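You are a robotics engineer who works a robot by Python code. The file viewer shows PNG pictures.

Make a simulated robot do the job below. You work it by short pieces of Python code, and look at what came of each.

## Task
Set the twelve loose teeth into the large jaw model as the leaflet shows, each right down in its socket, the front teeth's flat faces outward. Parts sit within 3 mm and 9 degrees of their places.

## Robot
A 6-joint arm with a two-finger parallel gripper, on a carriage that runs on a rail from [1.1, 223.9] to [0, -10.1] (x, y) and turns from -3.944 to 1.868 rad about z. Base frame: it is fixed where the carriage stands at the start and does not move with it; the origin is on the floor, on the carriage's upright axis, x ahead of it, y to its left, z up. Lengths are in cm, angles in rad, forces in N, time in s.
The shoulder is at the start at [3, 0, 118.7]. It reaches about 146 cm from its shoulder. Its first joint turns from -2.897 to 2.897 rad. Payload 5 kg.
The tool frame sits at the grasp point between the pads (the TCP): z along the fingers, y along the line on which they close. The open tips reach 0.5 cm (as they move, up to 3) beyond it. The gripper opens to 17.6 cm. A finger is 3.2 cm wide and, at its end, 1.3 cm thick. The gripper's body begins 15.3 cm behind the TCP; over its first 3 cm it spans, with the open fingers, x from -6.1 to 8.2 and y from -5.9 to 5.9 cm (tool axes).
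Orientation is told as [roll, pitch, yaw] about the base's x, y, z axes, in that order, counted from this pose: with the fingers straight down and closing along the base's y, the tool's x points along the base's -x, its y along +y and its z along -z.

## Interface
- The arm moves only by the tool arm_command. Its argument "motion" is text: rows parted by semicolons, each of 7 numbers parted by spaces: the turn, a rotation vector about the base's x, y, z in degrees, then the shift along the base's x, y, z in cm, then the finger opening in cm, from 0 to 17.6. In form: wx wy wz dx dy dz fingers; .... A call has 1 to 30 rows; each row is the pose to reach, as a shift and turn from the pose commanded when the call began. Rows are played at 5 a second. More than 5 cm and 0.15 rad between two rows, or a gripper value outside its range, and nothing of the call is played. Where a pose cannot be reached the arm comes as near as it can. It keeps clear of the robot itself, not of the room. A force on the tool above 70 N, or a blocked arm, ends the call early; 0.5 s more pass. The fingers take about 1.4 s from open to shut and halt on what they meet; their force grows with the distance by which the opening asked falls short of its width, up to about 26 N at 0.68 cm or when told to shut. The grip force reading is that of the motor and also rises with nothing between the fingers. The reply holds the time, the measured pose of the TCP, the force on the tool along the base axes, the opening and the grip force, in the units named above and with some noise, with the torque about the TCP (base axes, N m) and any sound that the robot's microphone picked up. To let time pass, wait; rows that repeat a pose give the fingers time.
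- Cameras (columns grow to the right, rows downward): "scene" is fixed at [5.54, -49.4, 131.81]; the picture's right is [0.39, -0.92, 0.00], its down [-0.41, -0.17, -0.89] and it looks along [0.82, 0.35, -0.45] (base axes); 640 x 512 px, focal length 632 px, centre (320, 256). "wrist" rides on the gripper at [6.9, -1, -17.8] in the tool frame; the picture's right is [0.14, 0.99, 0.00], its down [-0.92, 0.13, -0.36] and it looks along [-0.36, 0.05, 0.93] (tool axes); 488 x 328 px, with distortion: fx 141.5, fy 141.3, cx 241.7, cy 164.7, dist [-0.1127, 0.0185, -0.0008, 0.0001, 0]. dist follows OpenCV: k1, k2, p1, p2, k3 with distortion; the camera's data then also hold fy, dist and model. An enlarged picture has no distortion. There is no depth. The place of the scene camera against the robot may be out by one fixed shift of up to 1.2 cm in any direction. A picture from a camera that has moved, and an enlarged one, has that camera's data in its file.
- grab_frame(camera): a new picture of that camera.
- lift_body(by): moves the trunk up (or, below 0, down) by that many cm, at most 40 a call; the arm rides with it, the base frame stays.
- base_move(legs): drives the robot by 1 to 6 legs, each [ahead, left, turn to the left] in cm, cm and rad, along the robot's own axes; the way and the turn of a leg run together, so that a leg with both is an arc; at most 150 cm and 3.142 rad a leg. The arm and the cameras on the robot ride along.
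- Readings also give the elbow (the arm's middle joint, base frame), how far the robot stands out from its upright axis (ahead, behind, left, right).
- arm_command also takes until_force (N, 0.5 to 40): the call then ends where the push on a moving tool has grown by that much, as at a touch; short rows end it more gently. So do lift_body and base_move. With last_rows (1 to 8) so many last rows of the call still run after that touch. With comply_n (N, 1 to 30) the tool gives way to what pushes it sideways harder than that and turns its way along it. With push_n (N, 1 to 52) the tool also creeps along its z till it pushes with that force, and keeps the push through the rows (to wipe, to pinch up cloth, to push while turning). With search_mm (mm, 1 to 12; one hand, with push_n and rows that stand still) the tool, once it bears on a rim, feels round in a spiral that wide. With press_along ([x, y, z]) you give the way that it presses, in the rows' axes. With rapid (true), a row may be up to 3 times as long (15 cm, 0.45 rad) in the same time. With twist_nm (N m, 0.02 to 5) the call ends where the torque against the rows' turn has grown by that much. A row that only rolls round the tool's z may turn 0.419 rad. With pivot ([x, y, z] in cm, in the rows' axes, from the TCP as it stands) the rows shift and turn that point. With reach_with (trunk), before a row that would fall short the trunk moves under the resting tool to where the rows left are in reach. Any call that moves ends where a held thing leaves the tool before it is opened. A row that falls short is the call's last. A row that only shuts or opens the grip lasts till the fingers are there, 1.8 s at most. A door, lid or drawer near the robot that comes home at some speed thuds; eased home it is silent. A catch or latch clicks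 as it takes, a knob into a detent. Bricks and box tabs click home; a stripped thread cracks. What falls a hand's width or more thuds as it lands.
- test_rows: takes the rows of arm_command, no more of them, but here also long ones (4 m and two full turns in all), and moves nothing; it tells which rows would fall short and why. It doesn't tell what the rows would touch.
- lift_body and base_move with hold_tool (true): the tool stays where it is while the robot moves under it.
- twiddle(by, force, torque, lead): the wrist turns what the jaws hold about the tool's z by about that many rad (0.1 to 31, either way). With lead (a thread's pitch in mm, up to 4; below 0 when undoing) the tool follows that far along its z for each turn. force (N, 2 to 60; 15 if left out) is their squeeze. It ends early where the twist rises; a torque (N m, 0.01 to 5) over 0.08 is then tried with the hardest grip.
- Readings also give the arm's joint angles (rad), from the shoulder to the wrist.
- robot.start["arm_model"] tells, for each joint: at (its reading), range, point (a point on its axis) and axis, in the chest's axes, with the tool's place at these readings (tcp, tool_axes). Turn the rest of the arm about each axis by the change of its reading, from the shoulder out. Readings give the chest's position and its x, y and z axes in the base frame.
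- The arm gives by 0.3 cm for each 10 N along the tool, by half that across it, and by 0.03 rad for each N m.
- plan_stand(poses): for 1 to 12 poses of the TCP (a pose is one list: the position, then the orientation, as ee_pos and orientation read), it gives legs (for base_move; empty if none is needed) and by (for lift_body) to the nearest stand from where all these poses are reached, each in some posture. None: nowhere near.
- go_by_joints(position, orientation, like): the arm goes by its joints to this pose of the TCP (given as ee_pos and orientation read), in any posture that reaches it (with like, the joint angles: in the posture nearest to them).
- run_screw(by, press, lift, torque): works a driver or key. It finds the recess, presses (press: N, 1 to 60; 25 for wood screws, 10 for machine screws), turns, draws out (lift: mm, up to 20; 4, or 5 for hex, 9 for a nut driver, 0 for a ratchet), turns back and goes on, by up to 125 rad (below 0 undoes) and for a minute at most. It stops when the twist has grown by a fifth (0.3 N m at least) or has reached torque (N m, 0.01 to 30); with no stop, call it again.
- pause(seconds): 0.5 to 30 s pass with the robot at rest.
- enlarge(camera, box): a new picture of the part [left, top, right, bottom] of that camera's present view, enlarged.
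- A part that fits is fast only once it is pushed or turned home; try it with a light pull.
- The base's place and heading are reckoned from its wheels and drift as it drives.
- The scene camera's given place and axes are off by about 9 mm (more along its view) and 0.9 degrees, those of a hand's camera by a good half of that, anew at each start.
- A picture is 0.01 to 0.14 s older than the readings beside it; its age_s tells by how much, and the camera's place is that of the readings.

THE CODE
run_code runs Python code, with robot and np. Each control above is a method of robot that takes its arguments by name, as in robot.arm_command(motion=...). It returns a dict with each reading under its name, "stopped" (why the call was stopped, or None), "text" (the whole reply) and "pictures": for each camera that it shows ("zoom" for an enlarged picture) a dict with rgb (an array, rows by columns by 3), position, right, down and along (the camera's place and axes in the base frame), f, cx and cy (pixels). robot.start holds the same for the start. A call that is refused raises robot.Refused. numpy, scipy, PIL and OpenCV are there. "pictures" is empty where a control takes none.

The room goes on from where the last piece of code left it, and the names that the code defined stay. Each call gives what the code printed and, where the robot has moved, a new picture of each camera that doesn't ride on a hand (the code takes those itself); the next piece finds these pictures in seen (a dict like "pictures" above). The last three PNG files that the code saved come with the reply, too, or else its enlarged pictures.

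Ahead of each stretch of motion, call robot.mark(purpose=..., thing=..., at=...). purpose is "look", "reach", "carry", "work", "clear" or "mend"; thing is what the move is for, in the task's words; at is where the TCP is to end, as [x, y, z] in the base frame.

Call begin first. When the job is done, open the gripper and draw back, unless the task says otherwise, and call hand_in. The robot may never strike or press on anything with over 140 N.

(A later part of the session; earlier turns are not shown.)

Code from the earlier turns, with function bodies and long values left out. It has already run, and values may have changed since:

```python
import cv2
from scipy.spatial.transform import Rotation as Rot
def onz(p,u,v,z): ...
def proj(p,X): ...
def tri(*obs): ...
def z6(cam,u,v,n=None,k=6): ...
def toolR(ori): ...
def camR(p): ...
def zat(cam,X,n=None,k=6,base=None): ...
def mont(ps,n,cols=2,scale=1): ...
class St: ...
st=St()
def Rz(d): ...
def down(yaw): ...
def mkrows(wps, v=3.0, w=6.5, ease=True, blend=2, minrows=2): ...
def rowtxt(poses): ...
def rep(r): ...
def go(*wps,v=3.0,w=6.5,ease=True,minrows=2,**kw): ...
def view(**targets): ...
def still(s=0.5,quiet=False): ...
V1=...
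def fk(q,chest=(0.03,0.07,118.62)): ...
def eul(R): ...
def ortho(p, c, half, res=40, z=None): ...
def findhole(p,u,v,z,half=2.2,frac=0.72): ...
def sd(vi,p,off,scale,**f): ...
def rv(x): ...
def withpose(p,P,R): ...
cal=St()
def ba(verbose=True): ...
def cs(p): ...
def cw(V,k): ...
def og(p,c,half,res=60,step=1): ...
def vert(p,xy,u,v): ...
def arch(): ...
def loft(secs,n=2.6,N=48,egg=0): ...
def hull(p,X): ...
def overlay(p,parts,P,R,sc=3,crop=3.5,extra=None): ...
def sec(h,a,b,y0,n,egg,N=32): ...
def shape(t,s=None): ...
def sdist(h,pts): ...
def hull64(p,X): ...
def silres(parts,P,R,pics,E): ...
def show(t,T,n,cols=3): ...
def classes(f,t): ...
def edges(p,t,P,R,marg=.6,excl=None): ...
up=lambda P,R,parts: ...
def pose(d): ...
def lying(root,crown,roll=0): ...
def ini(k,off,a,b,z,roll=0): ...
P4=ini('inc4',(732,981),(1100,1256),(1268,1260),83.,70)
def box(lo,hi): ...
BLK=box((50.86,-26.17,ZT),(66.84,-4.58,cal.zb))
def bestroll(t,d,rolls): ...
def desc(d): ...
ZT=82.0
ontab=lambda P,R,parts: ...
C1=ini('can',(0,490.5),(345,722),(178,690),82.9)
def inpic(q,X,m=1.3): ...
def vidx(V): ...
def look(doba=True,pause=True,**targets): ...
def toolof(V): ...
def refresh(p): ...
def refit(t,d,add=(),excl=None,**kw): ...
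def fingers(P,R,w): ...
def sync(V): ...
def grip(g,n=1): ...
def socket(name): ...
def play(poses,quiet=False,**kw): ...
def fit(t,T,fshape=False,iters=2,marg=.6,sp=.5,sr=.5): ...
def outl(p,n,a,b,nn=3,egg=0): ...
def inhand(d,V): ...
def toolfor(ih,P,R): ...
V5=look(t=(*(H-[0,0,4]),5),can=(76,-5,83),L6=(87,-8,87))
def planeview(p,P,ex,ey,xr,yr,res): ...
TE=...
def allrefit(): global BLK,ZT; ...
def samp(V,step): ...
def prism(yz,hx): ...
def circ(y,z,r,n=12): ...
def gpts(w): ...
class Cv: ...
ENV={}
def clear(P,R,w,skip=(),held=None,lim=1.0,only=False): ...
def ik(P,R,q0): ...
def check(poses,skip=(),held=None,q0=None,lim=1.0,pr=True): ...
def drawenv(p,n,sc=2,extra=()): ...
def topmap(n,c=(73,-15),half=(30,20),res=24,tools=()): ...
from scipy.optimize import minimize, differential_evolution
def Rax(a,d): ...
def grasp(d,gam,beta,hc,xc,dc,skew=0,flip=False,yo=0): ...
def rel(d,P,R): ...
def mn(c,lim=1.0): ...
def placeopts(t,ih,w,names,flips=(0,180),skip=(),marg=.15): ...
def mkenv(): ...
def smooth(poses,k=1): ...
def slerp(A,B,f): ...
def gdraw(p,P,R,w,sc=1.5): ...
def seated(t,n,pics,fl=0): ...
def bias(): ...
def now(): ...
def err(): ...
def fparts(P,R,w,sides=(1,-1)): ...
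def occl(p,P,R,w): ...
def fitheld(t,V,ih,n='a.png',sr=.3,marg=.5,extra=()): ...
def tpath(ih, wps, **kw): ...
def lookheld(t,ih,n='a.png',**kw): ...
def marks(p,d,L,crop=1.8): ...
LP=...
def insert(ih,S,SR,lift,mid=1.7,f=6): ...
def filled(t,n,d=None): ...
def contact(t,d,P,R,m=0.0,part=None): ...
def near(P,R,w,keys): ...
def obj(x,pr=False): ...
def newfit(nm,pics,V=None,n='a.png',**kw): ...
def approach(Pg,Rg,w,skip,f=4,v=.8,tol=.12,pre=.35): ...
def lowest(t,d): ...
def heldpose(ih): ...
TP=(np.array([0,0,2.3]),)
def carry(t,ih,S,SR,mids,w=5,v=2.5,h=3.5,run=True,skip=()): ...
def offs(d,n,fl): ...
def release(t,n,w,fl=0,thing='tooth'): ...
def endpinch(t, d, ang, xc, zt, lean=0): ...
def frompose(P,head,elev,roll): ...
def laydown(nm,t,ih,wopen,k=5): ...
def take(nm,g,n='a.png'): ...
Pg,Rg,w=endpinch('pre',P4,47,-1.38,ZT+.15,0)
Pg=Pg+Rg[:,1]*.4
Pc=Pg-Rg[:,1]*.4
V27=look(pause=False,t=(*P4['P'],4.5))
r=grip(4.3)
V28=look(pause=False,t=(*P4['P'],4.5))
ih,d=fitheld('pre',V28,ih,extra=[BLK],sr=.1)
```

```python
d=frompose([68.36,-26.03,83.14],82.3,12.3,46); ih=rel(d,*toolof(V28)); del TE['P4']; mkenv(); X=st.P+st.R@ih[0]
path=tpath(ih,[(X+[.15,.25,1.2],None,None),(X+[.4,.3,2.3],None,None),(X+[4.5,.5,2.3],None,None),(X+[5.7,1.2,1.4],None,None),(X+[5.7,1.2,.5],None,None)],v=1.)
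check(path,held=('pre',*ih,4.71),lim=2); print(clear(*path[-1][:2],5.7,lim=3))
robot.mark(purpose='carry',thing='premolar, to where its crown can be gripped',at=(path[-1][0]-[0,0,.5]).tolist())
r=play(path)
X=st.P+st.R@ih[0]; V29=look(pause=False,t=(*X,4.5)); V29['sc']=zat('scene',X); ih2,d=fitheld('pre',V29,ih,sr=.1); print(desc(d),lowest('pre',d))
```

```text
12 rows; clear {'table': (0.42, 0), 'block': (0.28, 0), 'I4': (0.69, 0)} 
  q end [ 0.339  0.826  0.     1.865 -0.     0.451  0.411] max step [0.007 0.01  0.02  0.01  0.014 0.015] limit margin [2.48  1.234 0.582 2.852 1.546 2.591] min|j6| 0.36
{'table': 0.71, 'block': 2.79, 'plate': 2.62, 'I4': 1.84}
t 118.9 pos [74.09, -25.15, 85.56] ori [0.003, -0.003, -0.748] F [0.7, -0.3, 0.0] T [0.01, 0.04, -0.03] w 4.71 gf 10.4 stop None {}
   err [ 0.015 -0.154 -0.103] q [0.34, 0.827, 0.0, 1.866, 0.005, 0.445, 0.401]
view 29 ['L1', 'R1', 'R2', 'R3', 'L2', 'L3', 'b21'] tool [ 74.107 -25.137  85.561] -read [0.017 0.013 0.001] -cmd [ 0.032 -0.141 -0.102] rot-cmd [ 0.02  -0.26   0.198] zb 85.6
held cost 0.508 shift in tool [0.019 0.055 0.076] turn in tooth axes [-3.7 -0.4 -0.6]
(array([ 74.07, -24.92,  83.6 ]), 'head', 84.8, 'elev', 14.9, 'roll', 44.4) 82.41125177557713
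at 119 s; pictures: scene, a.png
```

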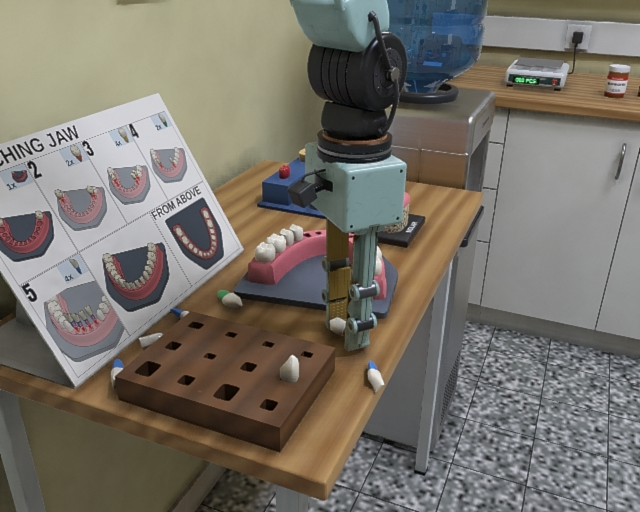

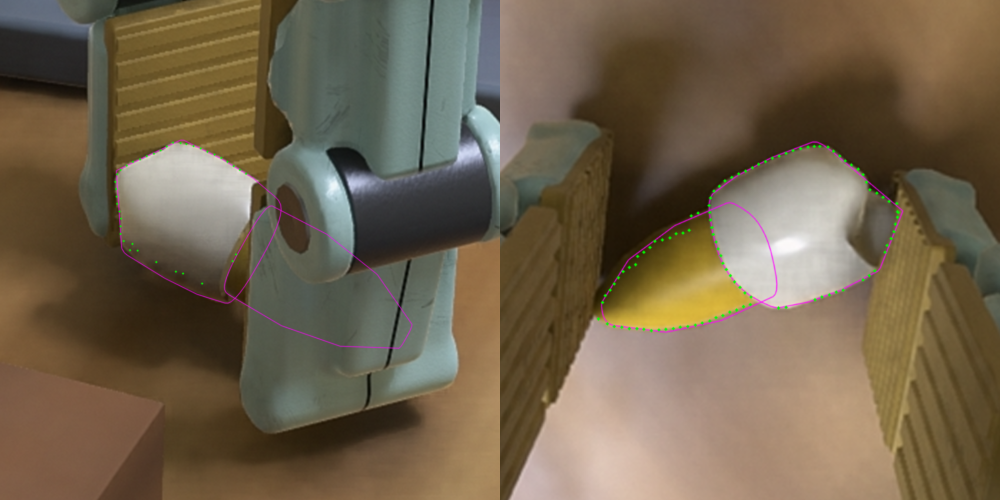

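```python
V30,P4=laydown('P4','pre',ih,5.7,4.5)
for gam in(24,28):
  for beta in(0,):
    GC=(gam,beta,1.2,-1.0,.55,0,True)
    Pg,Rg=grasp(P4,*GC); print(clear(Pg,Rg,3.4,('P4',),lim=4)); placeopts('pre',rel(P4,Pg,Rg),2.45,['R4'],(0,),skip=('P4',))
```

```text
t 119.8 pos [74.0, -25.15, 85.0] ori [0.003, -0.005, -0.748] F [0.2, -0.7, -0.3] T [0.03, -0.04, 0.02] w 4.71 gf 10.6 stop None {}
   err [-0.075 -0.154 -0.167] q [0.342, 0.833, 0.0, 1.869, 0.005, 0.433, 0.4]
lowest 82.01597562693598
t 120.6 pos [74.05, -25.13, 85.01] ori [-0.003, 0.002, -0.747] F [-0.1, -0.1, -0.5] T [-0.01, -0.02, -0.01] w 5.68 gf 0.1 stop None {'mean force': [0.0, 0.25, 0.1]}
   err [-0.025 -0.134 -0.157] q [0.339, 0.836, 0.0, 1.862, -0.009, 0.445, 0.417]
view 30 ['L1', 'R1', 'R2', 'R3', 'L2', 'L3', 'b21'] tool [ 74.058 -25.16   85.043] -read [ 0.008 -0.03   0.033] -cmd [-0.017 -0.164 -0.123] rot-cmd [-0.051  0.18   0.19 ] zb 85.6
P4 cost 0.307 [ 73.96 -25.01  83.17] head 82.5 elev 12.9 roll 47.5 moved [ 0.002 -0.032  0.054]
{'table': 0.55, 'block': 3.1, 'leaf': 0.63, 'plate': 1.65, 'gum': 3.31, 'L6': 3.84, 'L7': 1.17}
R4 0 lift 1.3 {'gum': 0.89, 'R5': 0.16} eul [ 0. 24. -8.] q [ 0.21  1.27  0.68 -0.03  1.61 -0.06]
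{'table': 0.54, 'block': 3.1, 'leaf': 3.15, 'plate': 1.82, 'gum': 3.96, 'L7': 2.35}
R4 0 lift 1.3 {'gum': 0.75, 'R5': 0.19} eul [ 0. 28. -8.] q [ 0.21  1.37  0.48 -0.03  1.78 -0.06]
at 121 s; pictures: scene, a.png
```

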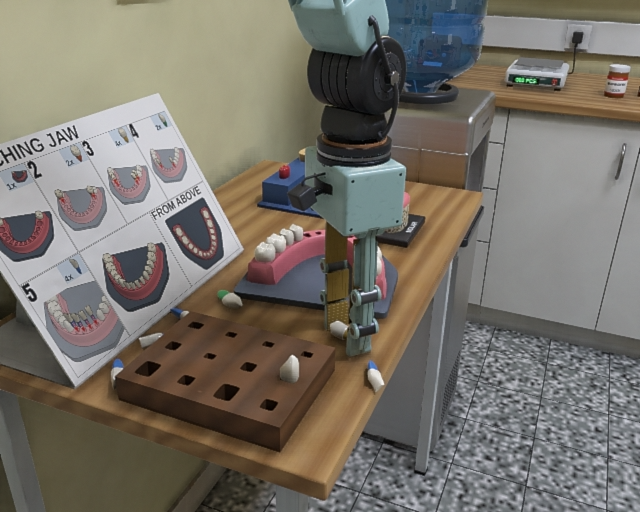

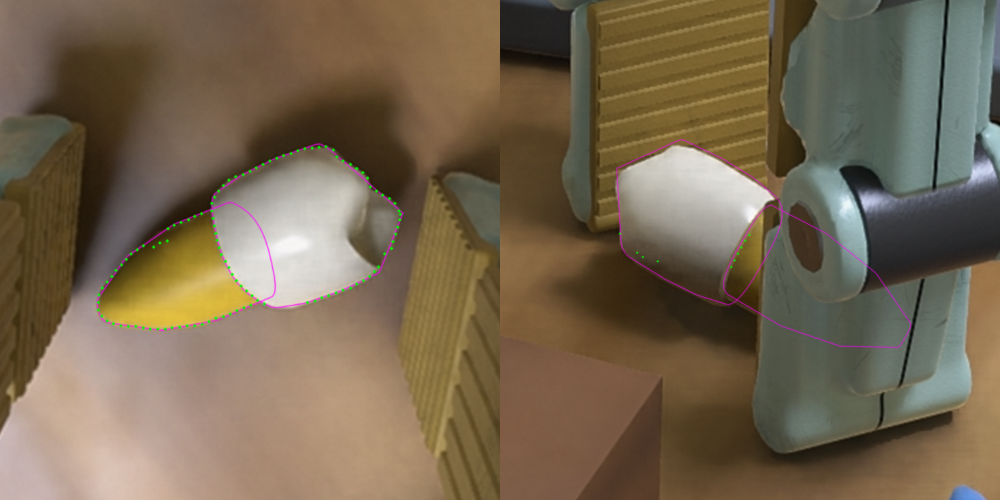

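```python
X=Pg+Rg@TP[0]
path=tpath(TP,[(st.P+st.R@TP[0]+[0,0,3.2],None,None),(X+[0,0,3.2],slerp(st.R,Rg,.6),None),(X+[0,0,2.2],Rg,None),(X+[0,0,1.0],Rg,None)],w=5)
path=[(P,R,5.7 if i<4 else 3.5) for i,(P,R,g) in enumerate(path)]
Q=check(path,lim=4)
robot.mark(purpose='reach',thing='crown of the premolar',at=Pg.tolist())
play(path)
V31=look(t=(*P4['P'],6)); V31['sc']=zat('scene',P4['P'])
print(refit('pre',P4,[cw(V31,'t'),cs(V31['sc'])],fparts(*toolof(V31),3.5),marg=.3),desc(P4))
Pg,Rg=grasp(P4,*GC)
r=approach(Pg,Rg,None,('P4',),pre=0,v=.4)
if not r['stopped']:
    V32,ih,d=take('P4',1.8); mont([marks(cw(V31,'t'),P4,LP),marks(cw(V32,'t'),d,LP)],'b.png')
```

```text
18 rows; clear {'table': (0.71, 0), 'block': (2.79, 0), 'plate': (2.54, 17), 'gum': (3.72, 0), 'I4': (1.84, 0), 'P4': (0.37, 0), 'leaf': (3.64, 17), 'L7': (3.35, 17)} 
  q end [-0.028  0.964  0.     1.868 -1.173  0.943  2.761] max step [0.03  0.03  0.029 0.189 0.066 0.269] limit margin [2.523 1.095 0.57  1.661 1.06  0.241] min|j6| 0.37
t 124.7 pos [74.27, -22.91, 86.59] ori [-0.005, -0.857, -1.693] F [-0.2, 0.0, 0.1] T [-0.04, 0.02, 0.0] w 3.48 gf 0.0 stop None {}
   err [ 0.01  -0.134 -0.112] q [-0.03, 0.967, 0.0, 1.864, -1.169, 0.944, 2.754]
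view 31 ['R3', 'R4', 'b00', 'b11', 'b20', 'b21', 'b12'] tool [ 74.307 -22.775  86.617] -read [0.027 0.155 0.027] -cmd [ 0.048  0.001 -0.085] rot-cmd [0.036 0.26  0.275] zb 85.61
0.463 (array([ 73.97, -25.03,  83.14]), 'head', 82.5, 'elev', 12.2, 'roll', 45.2)
t 126.4 pos [74.29, -22.88, 85.59] ori [0.0, -0.863, -1.699] F [0.7, 0.2, 0.1] T [-0.03, -0.02, 0.05] w 3.48 gf 0.1 stop None {}
   err [ 0.048 -0.11  -0.107] q [-0.03, 0.983, 0.0, 1.864, -1.187, 0.942, 2.779]
  off [ 0.047  0.044 -0.029] {'table': 0.47}
t 127.3 pos [74.38, -22.86, 85.58] ori [0.0, -0.863, -1.699] F [0.0, 0.3, -0.6] T [0.02, -0.03, 0.02] w 2.38 gf 20.2 stop None {'mean force': [0.22, -0.13, -0.26]}
   err [ 0.138 -0.09  -0.117] q [-0.03, 0.983, 0.0, 1.862, -1.187, 0.942, 2.779]
view 32 ['R4', 'b00', 'b11', 'b20', 'b21', 'b12'] tool [ 74.335 -22.876  85.6  ] -read [-0.045 -0.016  0.02 ] -cmd [ 0.092 -0.106 -0.097] rot-cmd [ 0.3   -0.006  0.261] zb 85.6
held cost 0.658 shift in tool [ 0.095  0.159 -0.09 ] turn in tooth axes [-10.3   1.1  -5.7]
at 127 s; pictures: scene, a.png, b.png
```

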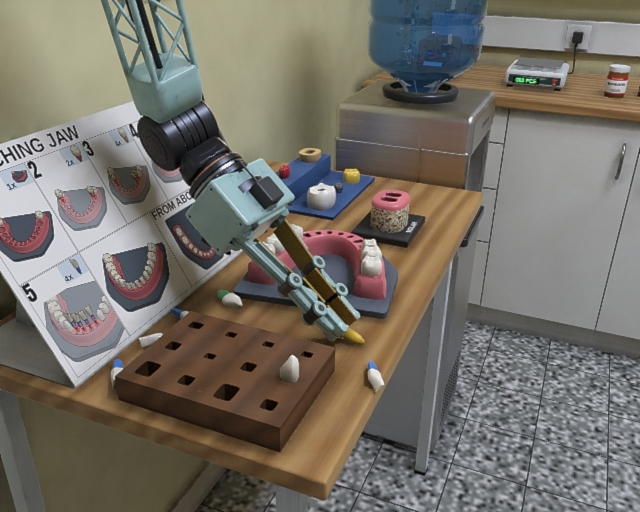

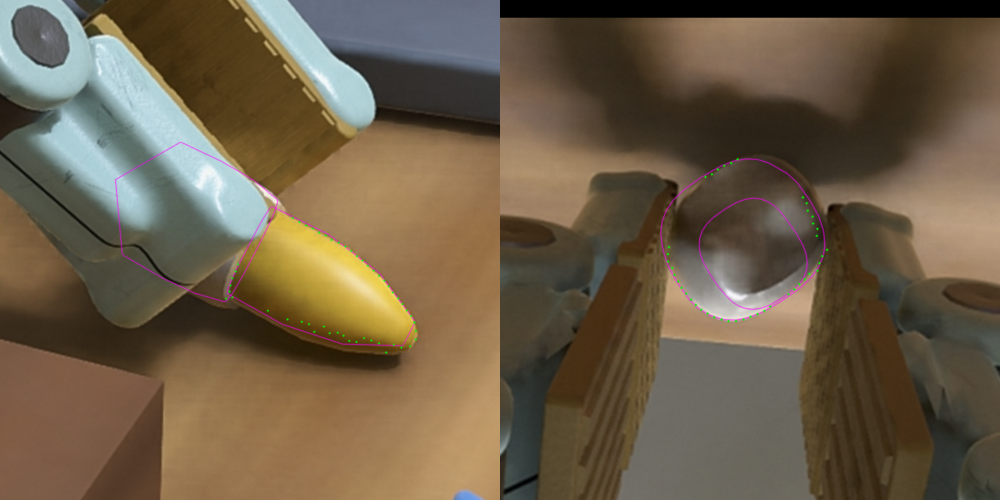

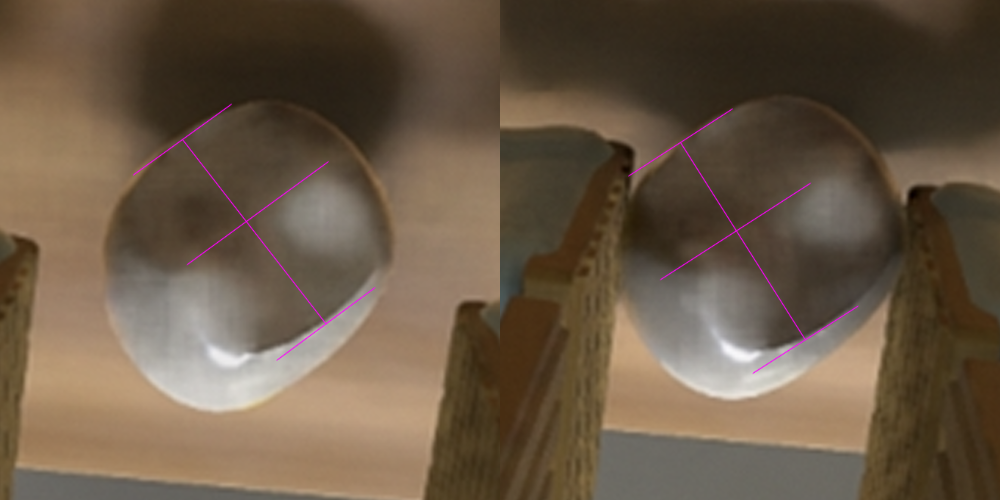

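```python
_cl=classes
def classes(f,t):
    cr,ro=_cl(f,t)
    if t=='pre':
        f=f.astype(float)+1; r,g,b=f[...,0],f[...,1],f[...,2]; ro=ro|((b/g<.42)&(g/r>.58)&(r>45))
    return cr,ro
ih=rel(P4,*toolof(V32)); ih[0][1]=0
S,SR=socket('R4')
path,Pg=carry('pre',ih,S,SR,[(P4['P']+[0,0,3],0),([81,-22,94.5],.5),(S+[-2,0,7.2],.97)],h=3.6)
```

```text
28 rows; clear {'table': (0.5, 0), 'R5': (0.69, 27), 'gum': (0.74, 27)} 
  q end [ 0.206  1.342  0.     0.469 -0.046  1.823 -0.104] max step [0.015 0.093 0.186 0.084 0.126 0.162] limit margin [2.655 0.718 0.43  1.675 0.174 0.223] min|j6| 0.76
every row is in reach
at 127 s; pictures: scene
```

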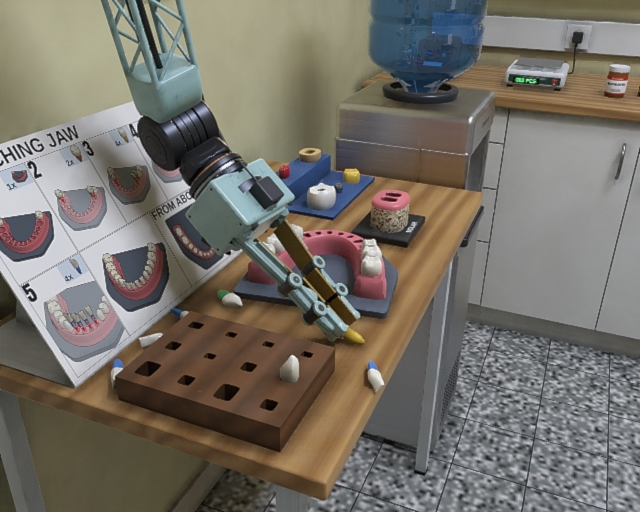

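```python
robot.mark(purpose='carry',thing='premolar',at=(Pg+[0,0,1.7]).tolist())
play(path); ih0=ih
V33,ih,d=lookheld('pre',ih)
S,SR=offs(d,'R4',0); mont([marks(p,d,LP) for p in d['pics']],'b.png')
```

```text
t 133.3 pos [96.14, -20.74, 92.65] ori [0.009, 0.498, -0.096] F [0.2, 0.2, 0.1] T [0.03, 0.02, -0.02] w 2.38 gf 20.0 stop None {}
   err [ 0.088  0.12  -0.241] q [0.204, 1.358, 0.0, 0.44, -0.044, 1.841, -0.106]
view 33 ['L2', 'L3', 'b02', 'b03', 'b11', 'b12', 'b13', 'b20', 'b21', 'b22', 'b23'] tool [ 96.179 -20.737  92.673] -read [ 0.029  0.023 -0.007] -cmd [ 0.127  0.123 -0.219] rot-cmd [0.182 0.171 0.083] zb 85.6
held cost 0.596 shift in tool [ 0.244 -0.13   0.083] turn in tooth axes [-1.8 -4.5  2. ]
to socket [-0.145  0.028  3.429] [-1.264  4.771  2.074]
at 134 s; pictures: scene, a.png, b.png
```

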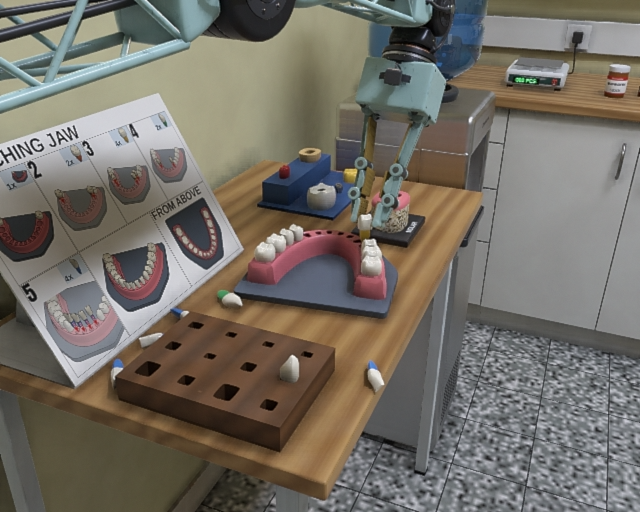

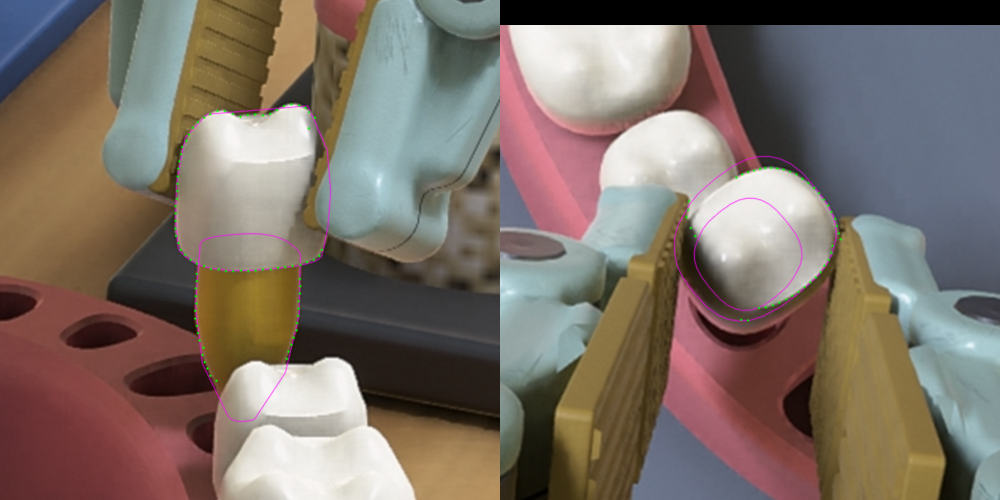

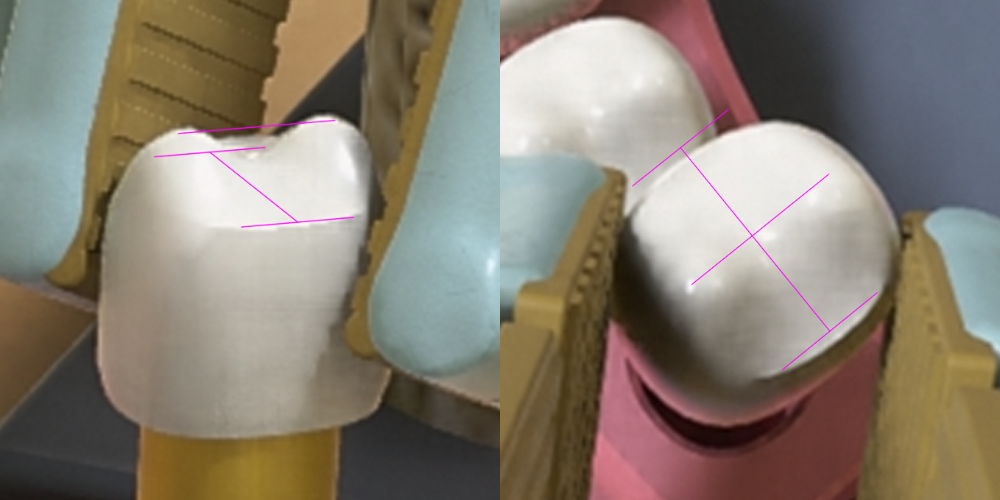

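```python
def intool(V,k):
    p=cs(V[k]) if k.startswith('sc') else cw(V,k); P,R=toolof(V); return withpose(p,R.T@(p['position']-P),R.T@camR(p))
def fitmulti(t,ih,VK,n='a.png',marg=.25,sr=.1,iters=3):
    pics=[intool(V,k) for V,k in VK]
    d=dict(P=ih[0].copy(),R=ih[1].copy(),pics=pics,excl={i:occl(p,np.zeros(3),np.eye(3),VK[i][0]['w']) for i,p in enumerate(pics)})
    c=fit(t,[d],iters=iters,sr=sr,marg=marg); show(t,[d],n,min(3,len(pics)))
    print('multi cost',c,'shift in tool',d['P']-ih[0],'turn in tooth axes',np.degrees(Rot.from_matrix(ih[1].T@d['R']).as_rotvec()).round(1))
    return d['P'],d['R']
ih=fitmulti('pre',ih0,[(V32,'sc'),(V33,'sc'),(V33,'t')],marg=.2)
d=heldpose(ih); offs(d,'R4',0)
mont([marks(p,d,LP) for p in (cs(V33['sc']),cw(V33,'t'))],'b.png')
```

```text
multi cost 0.389 shift in tool [-0.004 -0.009  0.03 ] turn in tooth axes [-0.  -0.6  4.6]
to socket [0.11  0.125 3.358] [-0.167  0.638  4.693]
at 134 s; pictures: a.png, b.png
```

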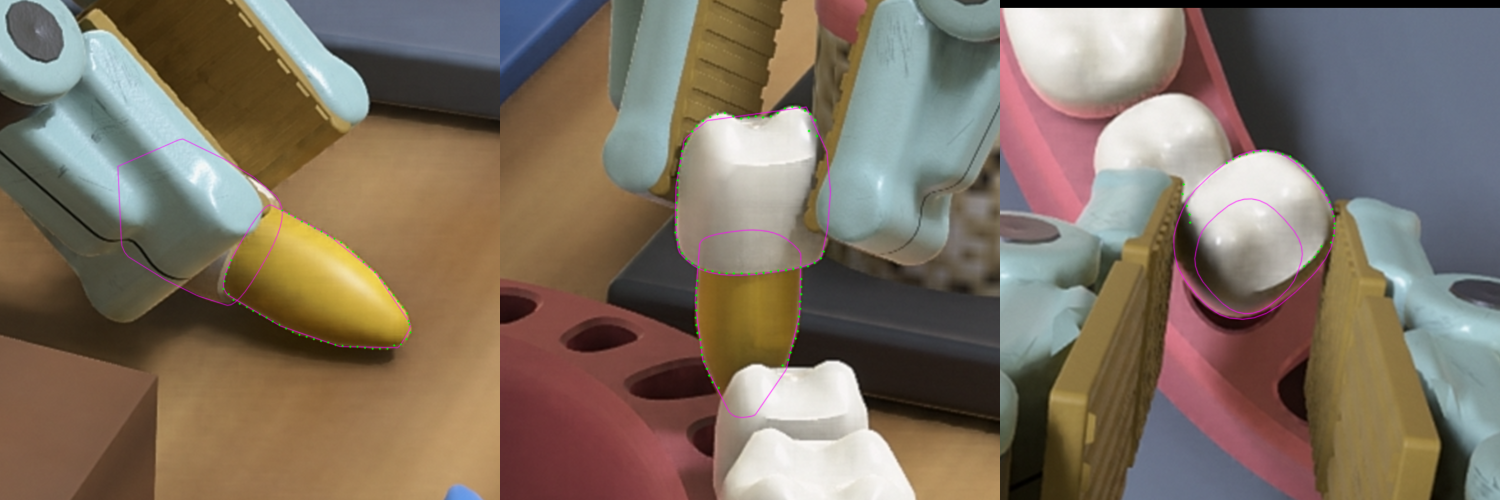

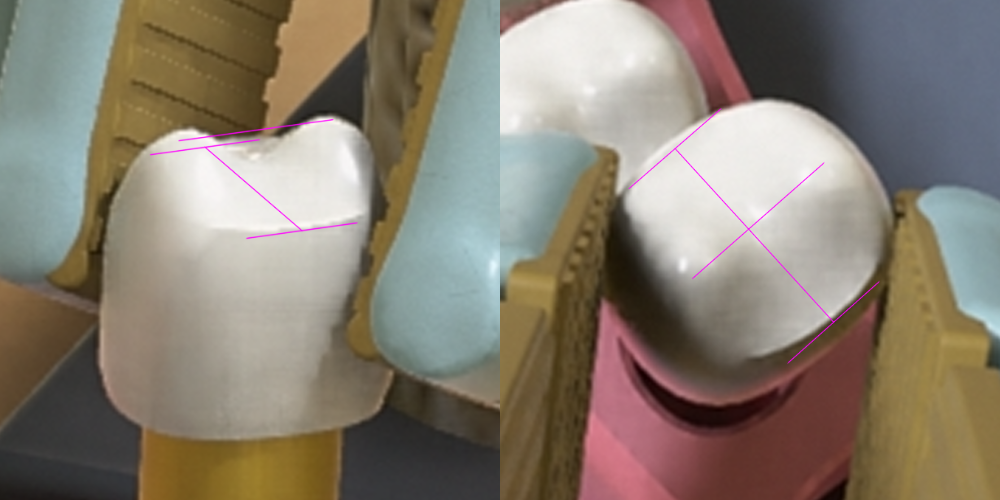

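```python
ih=(ih[0],ih[1]@Rz(-3))
r=insert(ih,S,SR,1.7,mid=1.7)
e=heldpose(ih)['P']-S; print(e)
if e[2]<2.1 and np.linalg.norm(e[:2])<.17: V34=release('pre','R4',3.1,thing='premolar')
```

```text
t 135.1 pos [96.03, -20.97, 90.91] ori [0.012, 0.491, -0.118] F [-0.9, -1.1, 0.5] T [0.01, 0.0, 0.04] w 2.38 gf 20.1 stop None {}
   err [ 0.074  0.031 -0.256] q [0.211, 1.353, 0.0, 0.485, -0.031, 1.792, -0.087]
  offset [ 0.027 -0.02   1.568]
[ 0.012 -0.037  1.577]
t 135.7 pos [96.03, -20.97, 90.96] ori [0.012, 0.488, -0.12] F [0.1, 0.3, 0.1] T [0.0, 0.02, 0.01] w 3.13 gf 0.0 stop None {'mean force': [-0.08, 0.0, 0.09]}
   err [ 0.074  0.031 -0.206] q [0.211, 1.351, 0.0, 0.487, -0.031, 1.792, -0.087]
view 34 ['L2', 'L3', 'b11', 'b12', 'b13', 'b20', 'b21', 'b22', 'b23'] tool [ 96.024 -20.965  90.973] -read [-0.006  0.005  0.013] -cmd [ 0.068  0.036 -0.194] rot-cmd [-0.109  0.135  0.346] zb 85.6
R4 cost 0.884 off [-0.01  -0.002  0.07 ] rot [-0.1 -0.6  1. ]
at 136 s; pictures: scene, a.png
```

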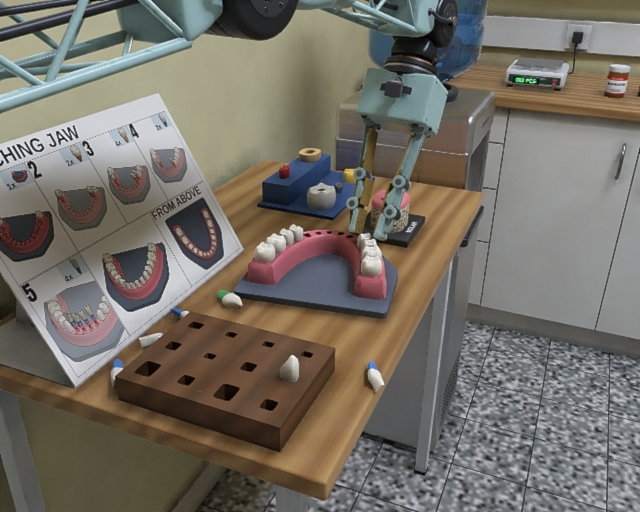

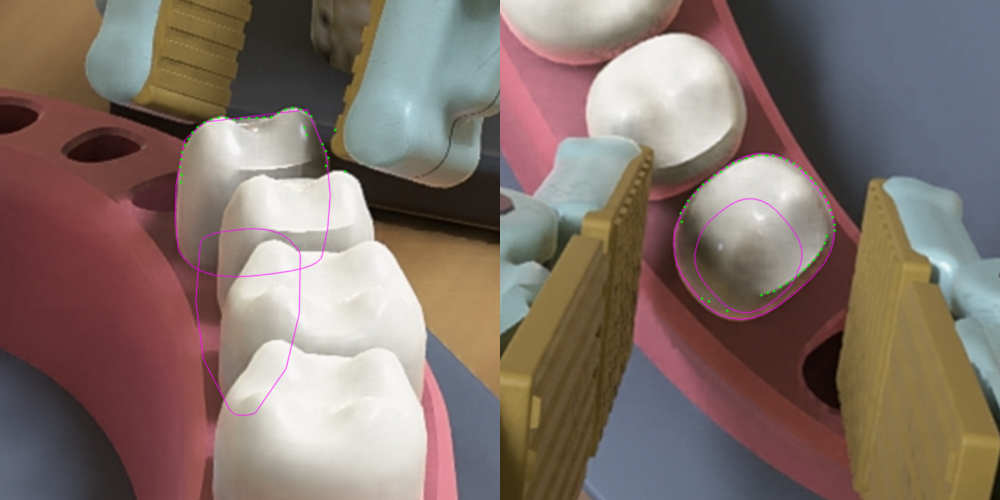

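```python
filled('pre','R4'); allrefit(); mkenv()
for gam in(20,25,30,35):
  for beta in(5,):
    GC=(gam,beta,1.05,-1.15,.5,0)
    Pg,Rg=grasp(C1,*GC); print(gam,beta,clear(Pg,Rg,3.1,('C1',),lim=3),contact('can',C1,Pg,Rg)); placeopts('can',rel(C1,Pg,Rg),2.25,['R3','L3'],(0,),skip=('C1',))
```

```text
C1 0.225 [76.03 -5.16 82.87] head -121.1 elev 3.6 roll 11.7 82.04
C2 0.157 [ 58.86 -23.48  85.59] head -87.9 elev 89.9 roll -91.8 82.69
I1 0.407 [54.84 -1.51 82.72] head -140.2 elev 3.2 roll 161.2 82.04
I2 0.353 [63.21 -2.06 82.84] head 149.5 elev 5.9 roll -138.9 82.04
I3 0.282 [69.03 -1.88 82.91] head -105.0 elev -1.3 roll 88.8 82.03
I4 0.514 [ 67.25 -31.29  82.89] head -155.1 elev 4.4 roll -40.9 82.07
20 5 {'table': 0.04, 'block': -0.65, 'plate': 0.3, 'gum': 2.46, 'C2': -0.43, 'I3': 1.76} (array([-1.14 ,  1.135,  2.774]), array([-0.946, -1.109,  2.703]), array([0.266, 1.112, 0.648]), array([-0.199, -1.093,  0.648]))
R3 0 lift 0.6 {'gum': 0.19, 'R4': 0.95} eul [  -0.  -20. -135.] q [ 0.09  1.13  1.01 -0.28  1.24  2.39]
L3 0 lift 2.8 {'L4': 0.22} eul [ -0. -20. -41.] q [ 0.02  0.86  1.71 -0.64  0.38  1.28]
25 5 {'table': 0.02, 'block': 0.63, 'plate': 0.29, 'gum': 2.34, 'C2': 1.01, 'I3': 1.75} (array([-1.103,  1.135,  2.771]), array([-0.916, -1.109,  2.684]), array([0.266, 1.112, 0.648]), array([-0.199, -1.093,  0.648]))
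R3 0 lift 0.8 {'gum': 0.19, 'R4': 0.95} eul [  -0.  -25. -135.] q [ 0.07  1.18  0.93 -0.33  1.35  2.41]
L3 0 lift 3.0 {'L4': 0.16} eul [ -0. -25. -41.] q [-0.01  0.85  1.76 -1.    0.34  1.65]
30 5 {'table': -0.0, 'block': 1.24, 'plate': 0.24, 'gum': 2.22, 'C2': 2.67, 'I3': 1.74} (array([-1.066,  1.135,  2.766]), array([-0.887, -1.109,  2.662]), array([0.266, 1.112, 0.648]), array([-0.199, -1.093,  0.648]))
R3 0 lift 1.0 {'gum': 0.2, 'R4': 0.95} eul [  -0.  -30. -135.] q [ 0.05  1.23  0.83 -0.38  1.46  2.42]
L3 0 lift 3.0 {'L4': -0.07} eul [ -0. -30. -41.] q [-0.03  0.86  1.81 -1.38  0.35  2.04]
35 5 {'table': -0.02, 'block': 1.84, 'plate': 0.22, 'gum': 2.11, 'I3': 1.75} (array([-1.03 ,  1.135,  2.757]), array([-0.861, -1.109,  2.638]), array([0.266, 1.112, 0.648]), array([-0.199, -1.093,  0.648]))
R3 0 lift 1.2 {'gum': 0.22, 'R4': 0.96} eul [  -0.  -35. -135.] q [ 0.04  1.29  0.73 -0.43  1.57  2.42]
L3 0 lift 3.0 {'L4': -0.15} eul [ -0. -35. -41.] q [-0.05  0.86  1.86 -1.68  0.41  2.36]
at 136 s; pictures: none, as the robot has not moved
```

```python
GC=(29,2,.85,-1.2,.5,-1)
Pg,Rg=grasp(C1,*GC); print(clear(Pg,Rg,3.0,('C1',),lim=3),contact('can',C1,Pg,Rg))
X=Pg+Rg@TP[0]; X0=st.P+st.R@TP[0]
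path=tpath(TP,[(X0+[0,0,3.5],None,None),([83,-11,93],slerp(st.R,Rg,.6),None),(X+[-.5,-.8,6],Rg,None),(X+[-.3,-.5,1.4],Rg,None)],w=6)
path=[(P,R,3.1) for P,R,g in path]
Q=check(path,lim=3)
```

```text
{'table': 0.16, 'block': 1.47, 'plate': 0.14, 'gum': 2.06, 'C2': 2.75, 'I3': 1.74} (array([-1.561,  1.145,  1.878]), array([-1.1  , -1.114,  2.503]), array([0.277, 1.104, 1.458]), array([-0.199, -1.093,  0.648]))
25 rows; clear {'gum': (1.73, 0), 'R6': (2.29, 0), 'R5': (0.84, 0), 'R4': (0.83, 0), 'L7': (1.7, 17), 'C1': (0.65, 24), 'plate': (0.88, 24), 'table': (1.55, 24), 'block': (2.57, 24), 'I3': (2.66, 24)} 
  q end [0.505 0.978 0.    2.096 1.604 0.999 0.037] max step [0.018 0.031 0.086 0.128 0.056 0.069] limit margin [2.353 0.708 0.452 1.258 0.204 2.601] min|j6| 1.0
at 136 s; pictures: none, as the robot has not moved
```

```python
robot.mark(purpose='reach',thing='canine lying on the table',at=Pg.tolist())
play(path)
V35=look(t=(*C1['P'],6),i3=(67,-2,83,5)); V35['sc']=zat('scene',C1['P'])
ex=fparts(*toolof(V35),3.1)
print(refit('can',C1,[cw(V35,'t'),cs(V35['sc'])],ex,marg=.25),desc(C1)); show('can',[C1],'a.png',2); mkenv()
mont([gdraw(cw(V35,'t'),*toolof(V35),3.1),V35['i3']],'b.png')
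GC=(29,1,.92,-1.22,.52,1)
Pg,Rg=grasp(C1,*GC); print(clear(Pg,Rg,3.1,('C1',),lim=3),contact('can',C1,Pg,Rg))
```

```text
t 141.1 pos [74.41, -7.66, 86.36] ori [0.073, 1.006, -2.068] F [-0.7, -0.5, -0.4] T [0.0, -0.03, 0.02] w 3.13 gf 0.0 stop None {}
   err [-0.103 -0.184 -0.24 ] q [0.506, 0.984, 0.0, 2.096, 1.609, 1.005, 0.026]
view 35 ['R2', 'R3', 'L1', 'L2', 'R1', 'b13'] tool [74.464 -7.561 86.432] -read [0.054 0.099 0.042] -cmd [-0.049 -0.086 -0.169] rot-cmd [ 0.057 -0.217 -0.116] zb 85.59
0.267 (array([76.01, -5.18, 82.87]), 'head', -121.1, 'elev', 3.7, 'roll', 11.6)
{'table': 0.21, 'block': 1.63, 'plate': 0.09, 'gum': 2.02, 'C2': 2.61, 'I3': 1.91} (array([-1.148,  1.147,  2.578]), array([-1.083, -1.106,  2.587]), array([0.266, 1.112, 0.648]), array([-0.199, -1.093,  0.648]))
at 142 s; pictures: scene, a.png, b.png
```

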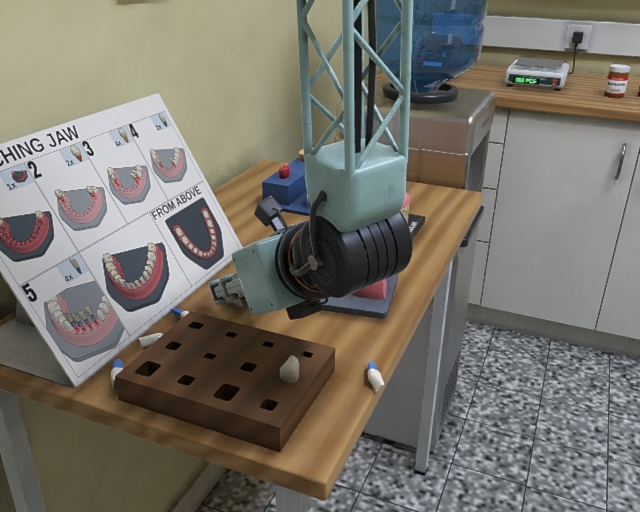

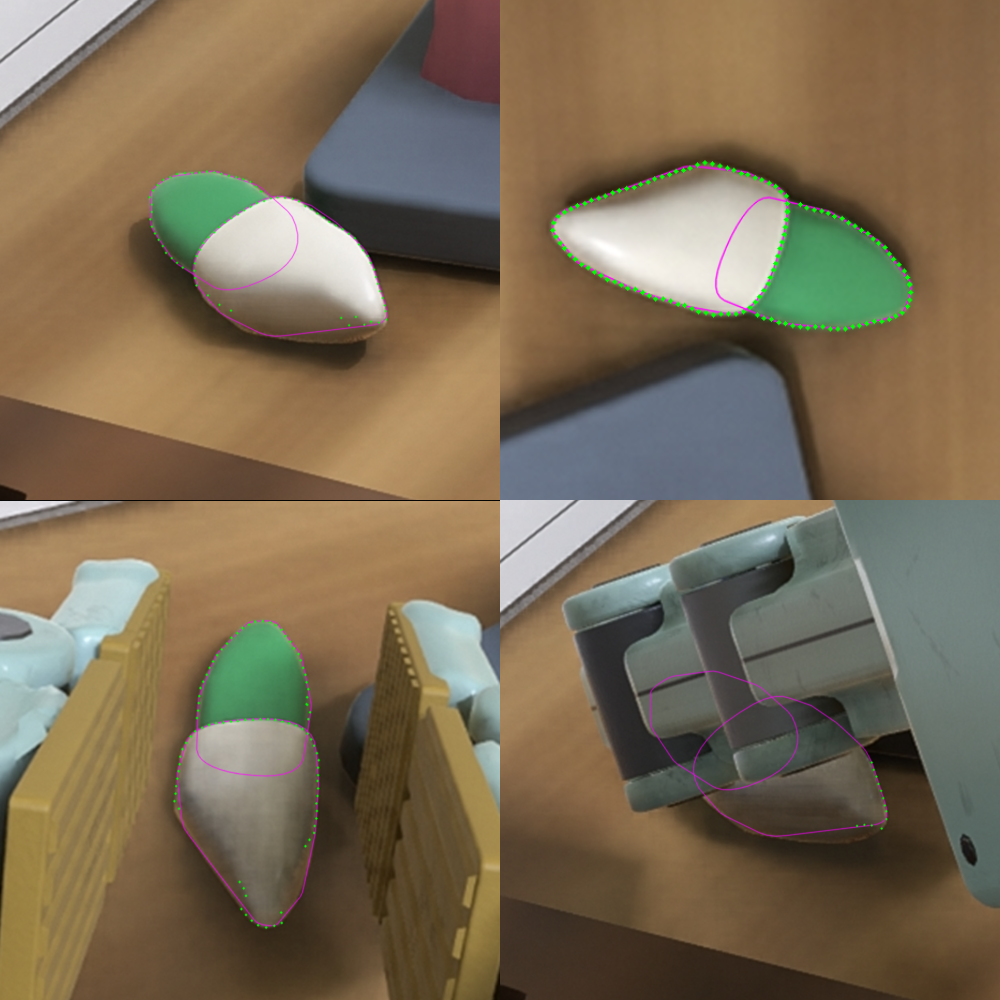

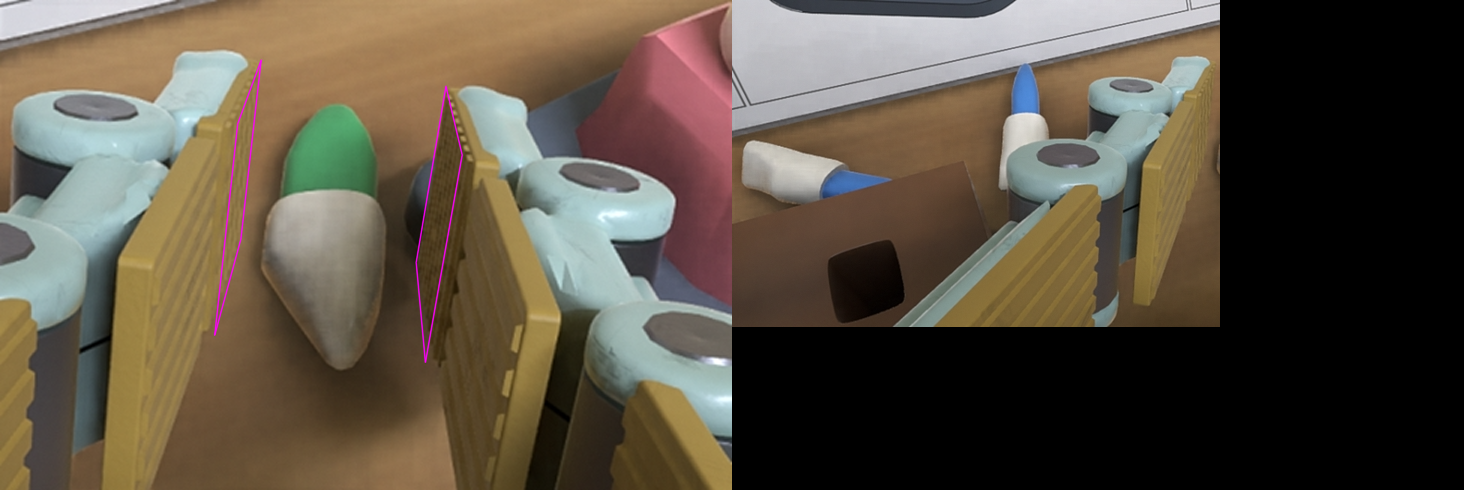

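```python
def ogp(p,c,half,res,polys):
    im=og(p,c,half,res)
    for V,col in polys: cv2.polylines(im,[cv2.convexHull(np.int32(np.stack([(c[1]+half-V[:,1])*res,(c[0]+half-V[:,0])*res],1)))],True,col,1,cv2.LINE_AA)
    return im
G=gpts(3.0)@Rg.T+Pg; G=G[(G[:,2]<ZT+1.1)&((G-Pg)@Rg[:,1]>0)]
pl=[(ENV['plate'][0].V,(255,0,255)),(G,(0,255,0))]
mont([ogp(cw(V1,'can'),[78,-6,ZT+.2],4,60,pl),ogp(cw(V5,'can'),[78,-6,ZT+.9],4,60,pl),ogp(cw(V35,'t'),[78,-6,ZT+.8],4,60,pl)],'a.png',3)
```

```text
at 142 s; pictures: a.png
```

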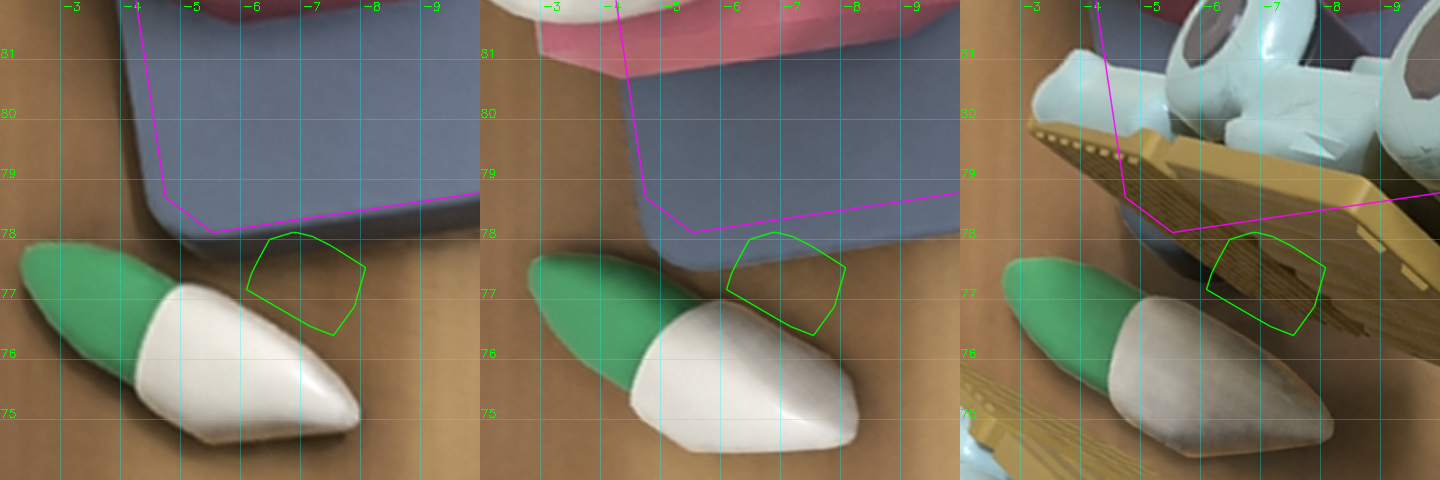

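```python
_mk2=mkenv
def mkenv():
    _mk2(); o,f,s,*_=arch()
    ENV['plate']=[Cv(np.array([np.r_[o+a*f+b*sg*s,z] for a,b in[(-18.15,11.4),(-17.9,12.05),(-17.2,12.35),(-5.5,12.35),(3.8,5.8),(4.4,0)] for sg in(1,-1) for z in(ZT,ZT+1.15)]))]
mkenv()
def quality(t,d,P,R,m=.25):
    c=contact(t,d,P,R,m,0); c0=contact(t,d,P,R,0)
    if c is None: return None
    v=c[0]-c[1]; w=c0[0][1]-c0[1][1]
    return dict(w=w,loss=w-v[1],fric=np.degrees(np.arctan2(np.hypot(v[0],v[2]),v[1])),yc=(c0[0][1]+c0[1][1])/2,c=(c[2].round(2),c[3].round(2)))
def obj(x,pr=False):
    P,R=grasp(C1,x[0],x[1],x[2],x[3],x[4],x[5]); q=quality('can',C1,P,R)
    if q is None: return 5
    P=P+R[:,1]*q['yc']; n=near(P,R,q['w']+.45,('table','plate'))
    if pr: print(x,q,n); return P,R,q['w']
    return -min(n['plate'],n['table']+.05)+5*max(0,q['loss']-.07)+.02*max(0,q['fric']-22)+2*max(0,2.1-q['w'])
s_=differential_evolution(obj,[(26,34),(-5,12),(.9,1.7),(-1.35,-1.0),(.3,.6),(-18,0)],popsize=10,maxiter=25,seed=1,polish=False)
Pg,Rg,w=obj(s_.x,True); print(clear(Pg,Rg,w+.5,('C1',),lim=3))
```

```text
[27.636  2.486  1.68  -1.348  0.319 -6.644] {'w': np.float64(2.140905798574726), 'loss': np.float64(0.07065060198477591), 'fric': np.float64(7.544145518476404), 'yc': np.float64(0.029536568385028827), 'c': (array([0.2 , 1.07, 1.76]), array([-0.36, -0.91,  1.38]))} {'table': np.float64(0.4072031228739377), 'plate': np.float64(0.4648615976188921)}
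{'table': 0.41, 'block': 1.12, 'plate': 0.45, 'gum': 2.8, 'C2': 2.0, 'I3': 2.02}
at 142 s; pictures: none, as the robot has not moved
```

```python
for GC in[(29,5,1.45,-1.28,.4,-7),(29,7,1.4,-1.3,.4,-9),(29,5,1.5,-1.3,.38,-8)]:
    Pg,Rg=grasp(C1,*GC); q=quality('can',C1,Pg,Rg); Pg=Pg+Rg[:,1]*(q['yc']-.05); print(q,clear(Pg,Rg,2.75,lim=3))
r=approach(Pg,Rg,2.75,(),v=.5,f=3)
mont([gdraw(withpose(zat('wrist',C1['P']),now()[0]+now()[1]@cal.HP,now()[1]@cal.HR),*now(),r['grip_width'])],'a.png',1); print(quality('can',C1,*now()))
```

```text
{'w': np.float64(2.25255080314685), 'loss': np.float64(0.08529734168416159), 'fric': np.float64(6.453698742050575), 'yc': np.float64(-0.005146052446681759), 'c': (array([0.19, 1.11, 1.46]), array([-0.27, -0.99,  1.09]))} {'table': 0.18, 'block': 0.93, 'plate': 0.35, 'gum': 2.72, 'C1': 0.21, 'C2': 2.33, 'I3': 1.58}
{'w': np.float64(2.3148045452385313), 'loss': np.float64(0.11008565214231414), 'fric': np.float64(10.391711640335835), 'yc': np.float64(-0.02743649052243391), 'c': (array([0.04, 1.08, 1.76]), array([-0.18, -1.03,  1.02]))} {'table': 0.11, 'block': 0.68, 'plate': 0.41, 'gum': 2.79, 'C1': 0.18, 'C2': 2.3, 'I3': 1.29}
{'w': np.float64(2.260540812082218), 'loss': np.float64(0.10074174679067305), 'fric': np.float64(5.454962713590391), 'yc': np.float64(-0.01572838179228786), 'c': (array([0.18, 1.09, 1.61]), array([-0.2 , -1.  ,  1.16]))} {'table': 0.21, 'block': 0.92, 'plate': 0.41, 'gum': 2.77, 'C1': 0.21, 'C2': 2.35, 'I3': 1.53}
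t 142.9 pos [74.15, -7.38, 85.62] ori [0.183, 1.005, -2.09] F [-0.7, 0.4, -0.3] T [-0.05, 0.0, -0.01] w 2.8 gf 0.0 stop None {}
   err [-0.002 -0.062 -0.185] q [0.497, 0.993, 0.0, 2.19, 1.833, 1.026, -0.164]
t 143.7 pos [74.19, -7.34, 85.29] ori [0.183, 1.005, -2.09] F [-0.1, -1.0, -0.7] T [0.03, -0.03, 0.01] w 2.8 gf 0.1 stop None {}
   err [ 0.119  0.066 -0.208] q [0.497, 1.0, 0.0, 2.189, 1.834, 1.028, -0.168]
  off [ 0.121  0.128 -0.023] {'table': 0.18, 'block': 0.91, 'plate': 0.28, 'C1': 0.25}
{'w': np.float64(2.3113193432488934), 'loss': np.float64(0.10616486096649158), 'fric': np.float64(5.437392243652378), 'yc': np.float64(0.009183054038465532), 'c': (array([0.19, 1.11, 1.46]), array([-0.2 , -1.03,  1.02]))}
at 144 s; pictures: scene, a.png
```

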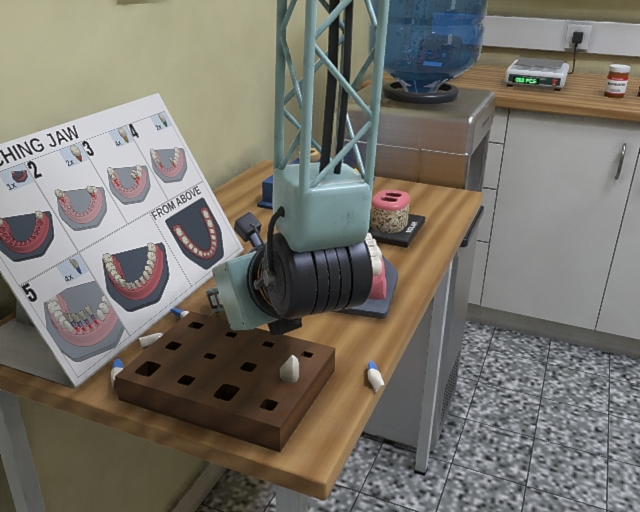

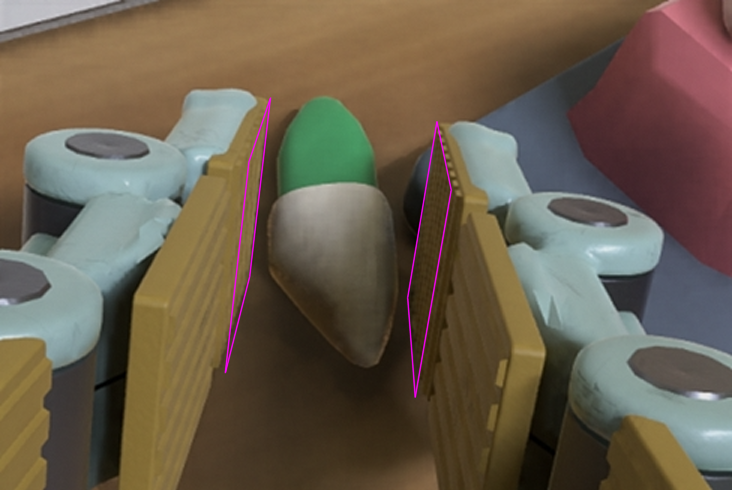

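```python
r=grip(1.6)
V36=look(pause=False,t=(*C1['P'],6)); ih=fitmulti('can',rel(C1,*toolof(V36)),[(V36,'t')],sr=.05,marg=.35)
del TE['C1']; mkenv(); placeopts('can',ih,r['grip_width'],['R3'],(0,))
S,SR=socket('R3')
path,Pg=carry('can',ih,S,SR,[(C1['P']+[-.3,0,3],0),([80,-10,94],.45),(S+[-2,1,7.2],.97)],h=3.6)
```

```text
t 144.5 pos [74.18, -7.34, 85.3] ori [0.183, 1.005, -2.09] F [-0.1, -0.1, 0.4] T [-0.01, 0.02, 0.02] w 2.27 gf 20.2 stop None {'mean force': [0.18, 0.02, 0.28]}
   err [ 0.109  0.066 -0.198] q [0.497, 1.0, 0.0, 2.189, 1.834, 1.028, -0.168]
view 36 ['R1', 'R2', 'R3', 'L1', 'L2', 'b13'] tool [74.156 -7.371 85.263] -read [-0.024 -0.031 -0.037] -cmd [ 0.085  0.034 -0.235] rot-cmd [-0.115 -0.068  0.209] zb 85.59
multi cost 0.302 shift in tool [-0.256  0.007  1.029] turn in tooth axes [ 0.4  2.6 -2.3]
R3 0 lift 0.2 {'gum': 0.27} eul [   9.  -31. -137.] q [ 0.01  1.17  0.97 -0.5   1.34  2.54]
23 rows; clear {'table': (-0.17, 0), 'block': (1.48, 0), 'plate': (0.39, 0), 'I3': (1.99, 0), 'R4': (0.91, 22), 'gum': (0.7, 22)} 
  q end [ 0.01   1.136  0.     0.967 -0.497  1.37   2.522] max step [0.037 0.074 0.133 0.335 0.126 0.362] limit margin [2.353 0.924 0.35  1.028 0.625 0.477] min|j6| 0.37
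every row is in reach
at 145 s; pictures: scene, a.png
```

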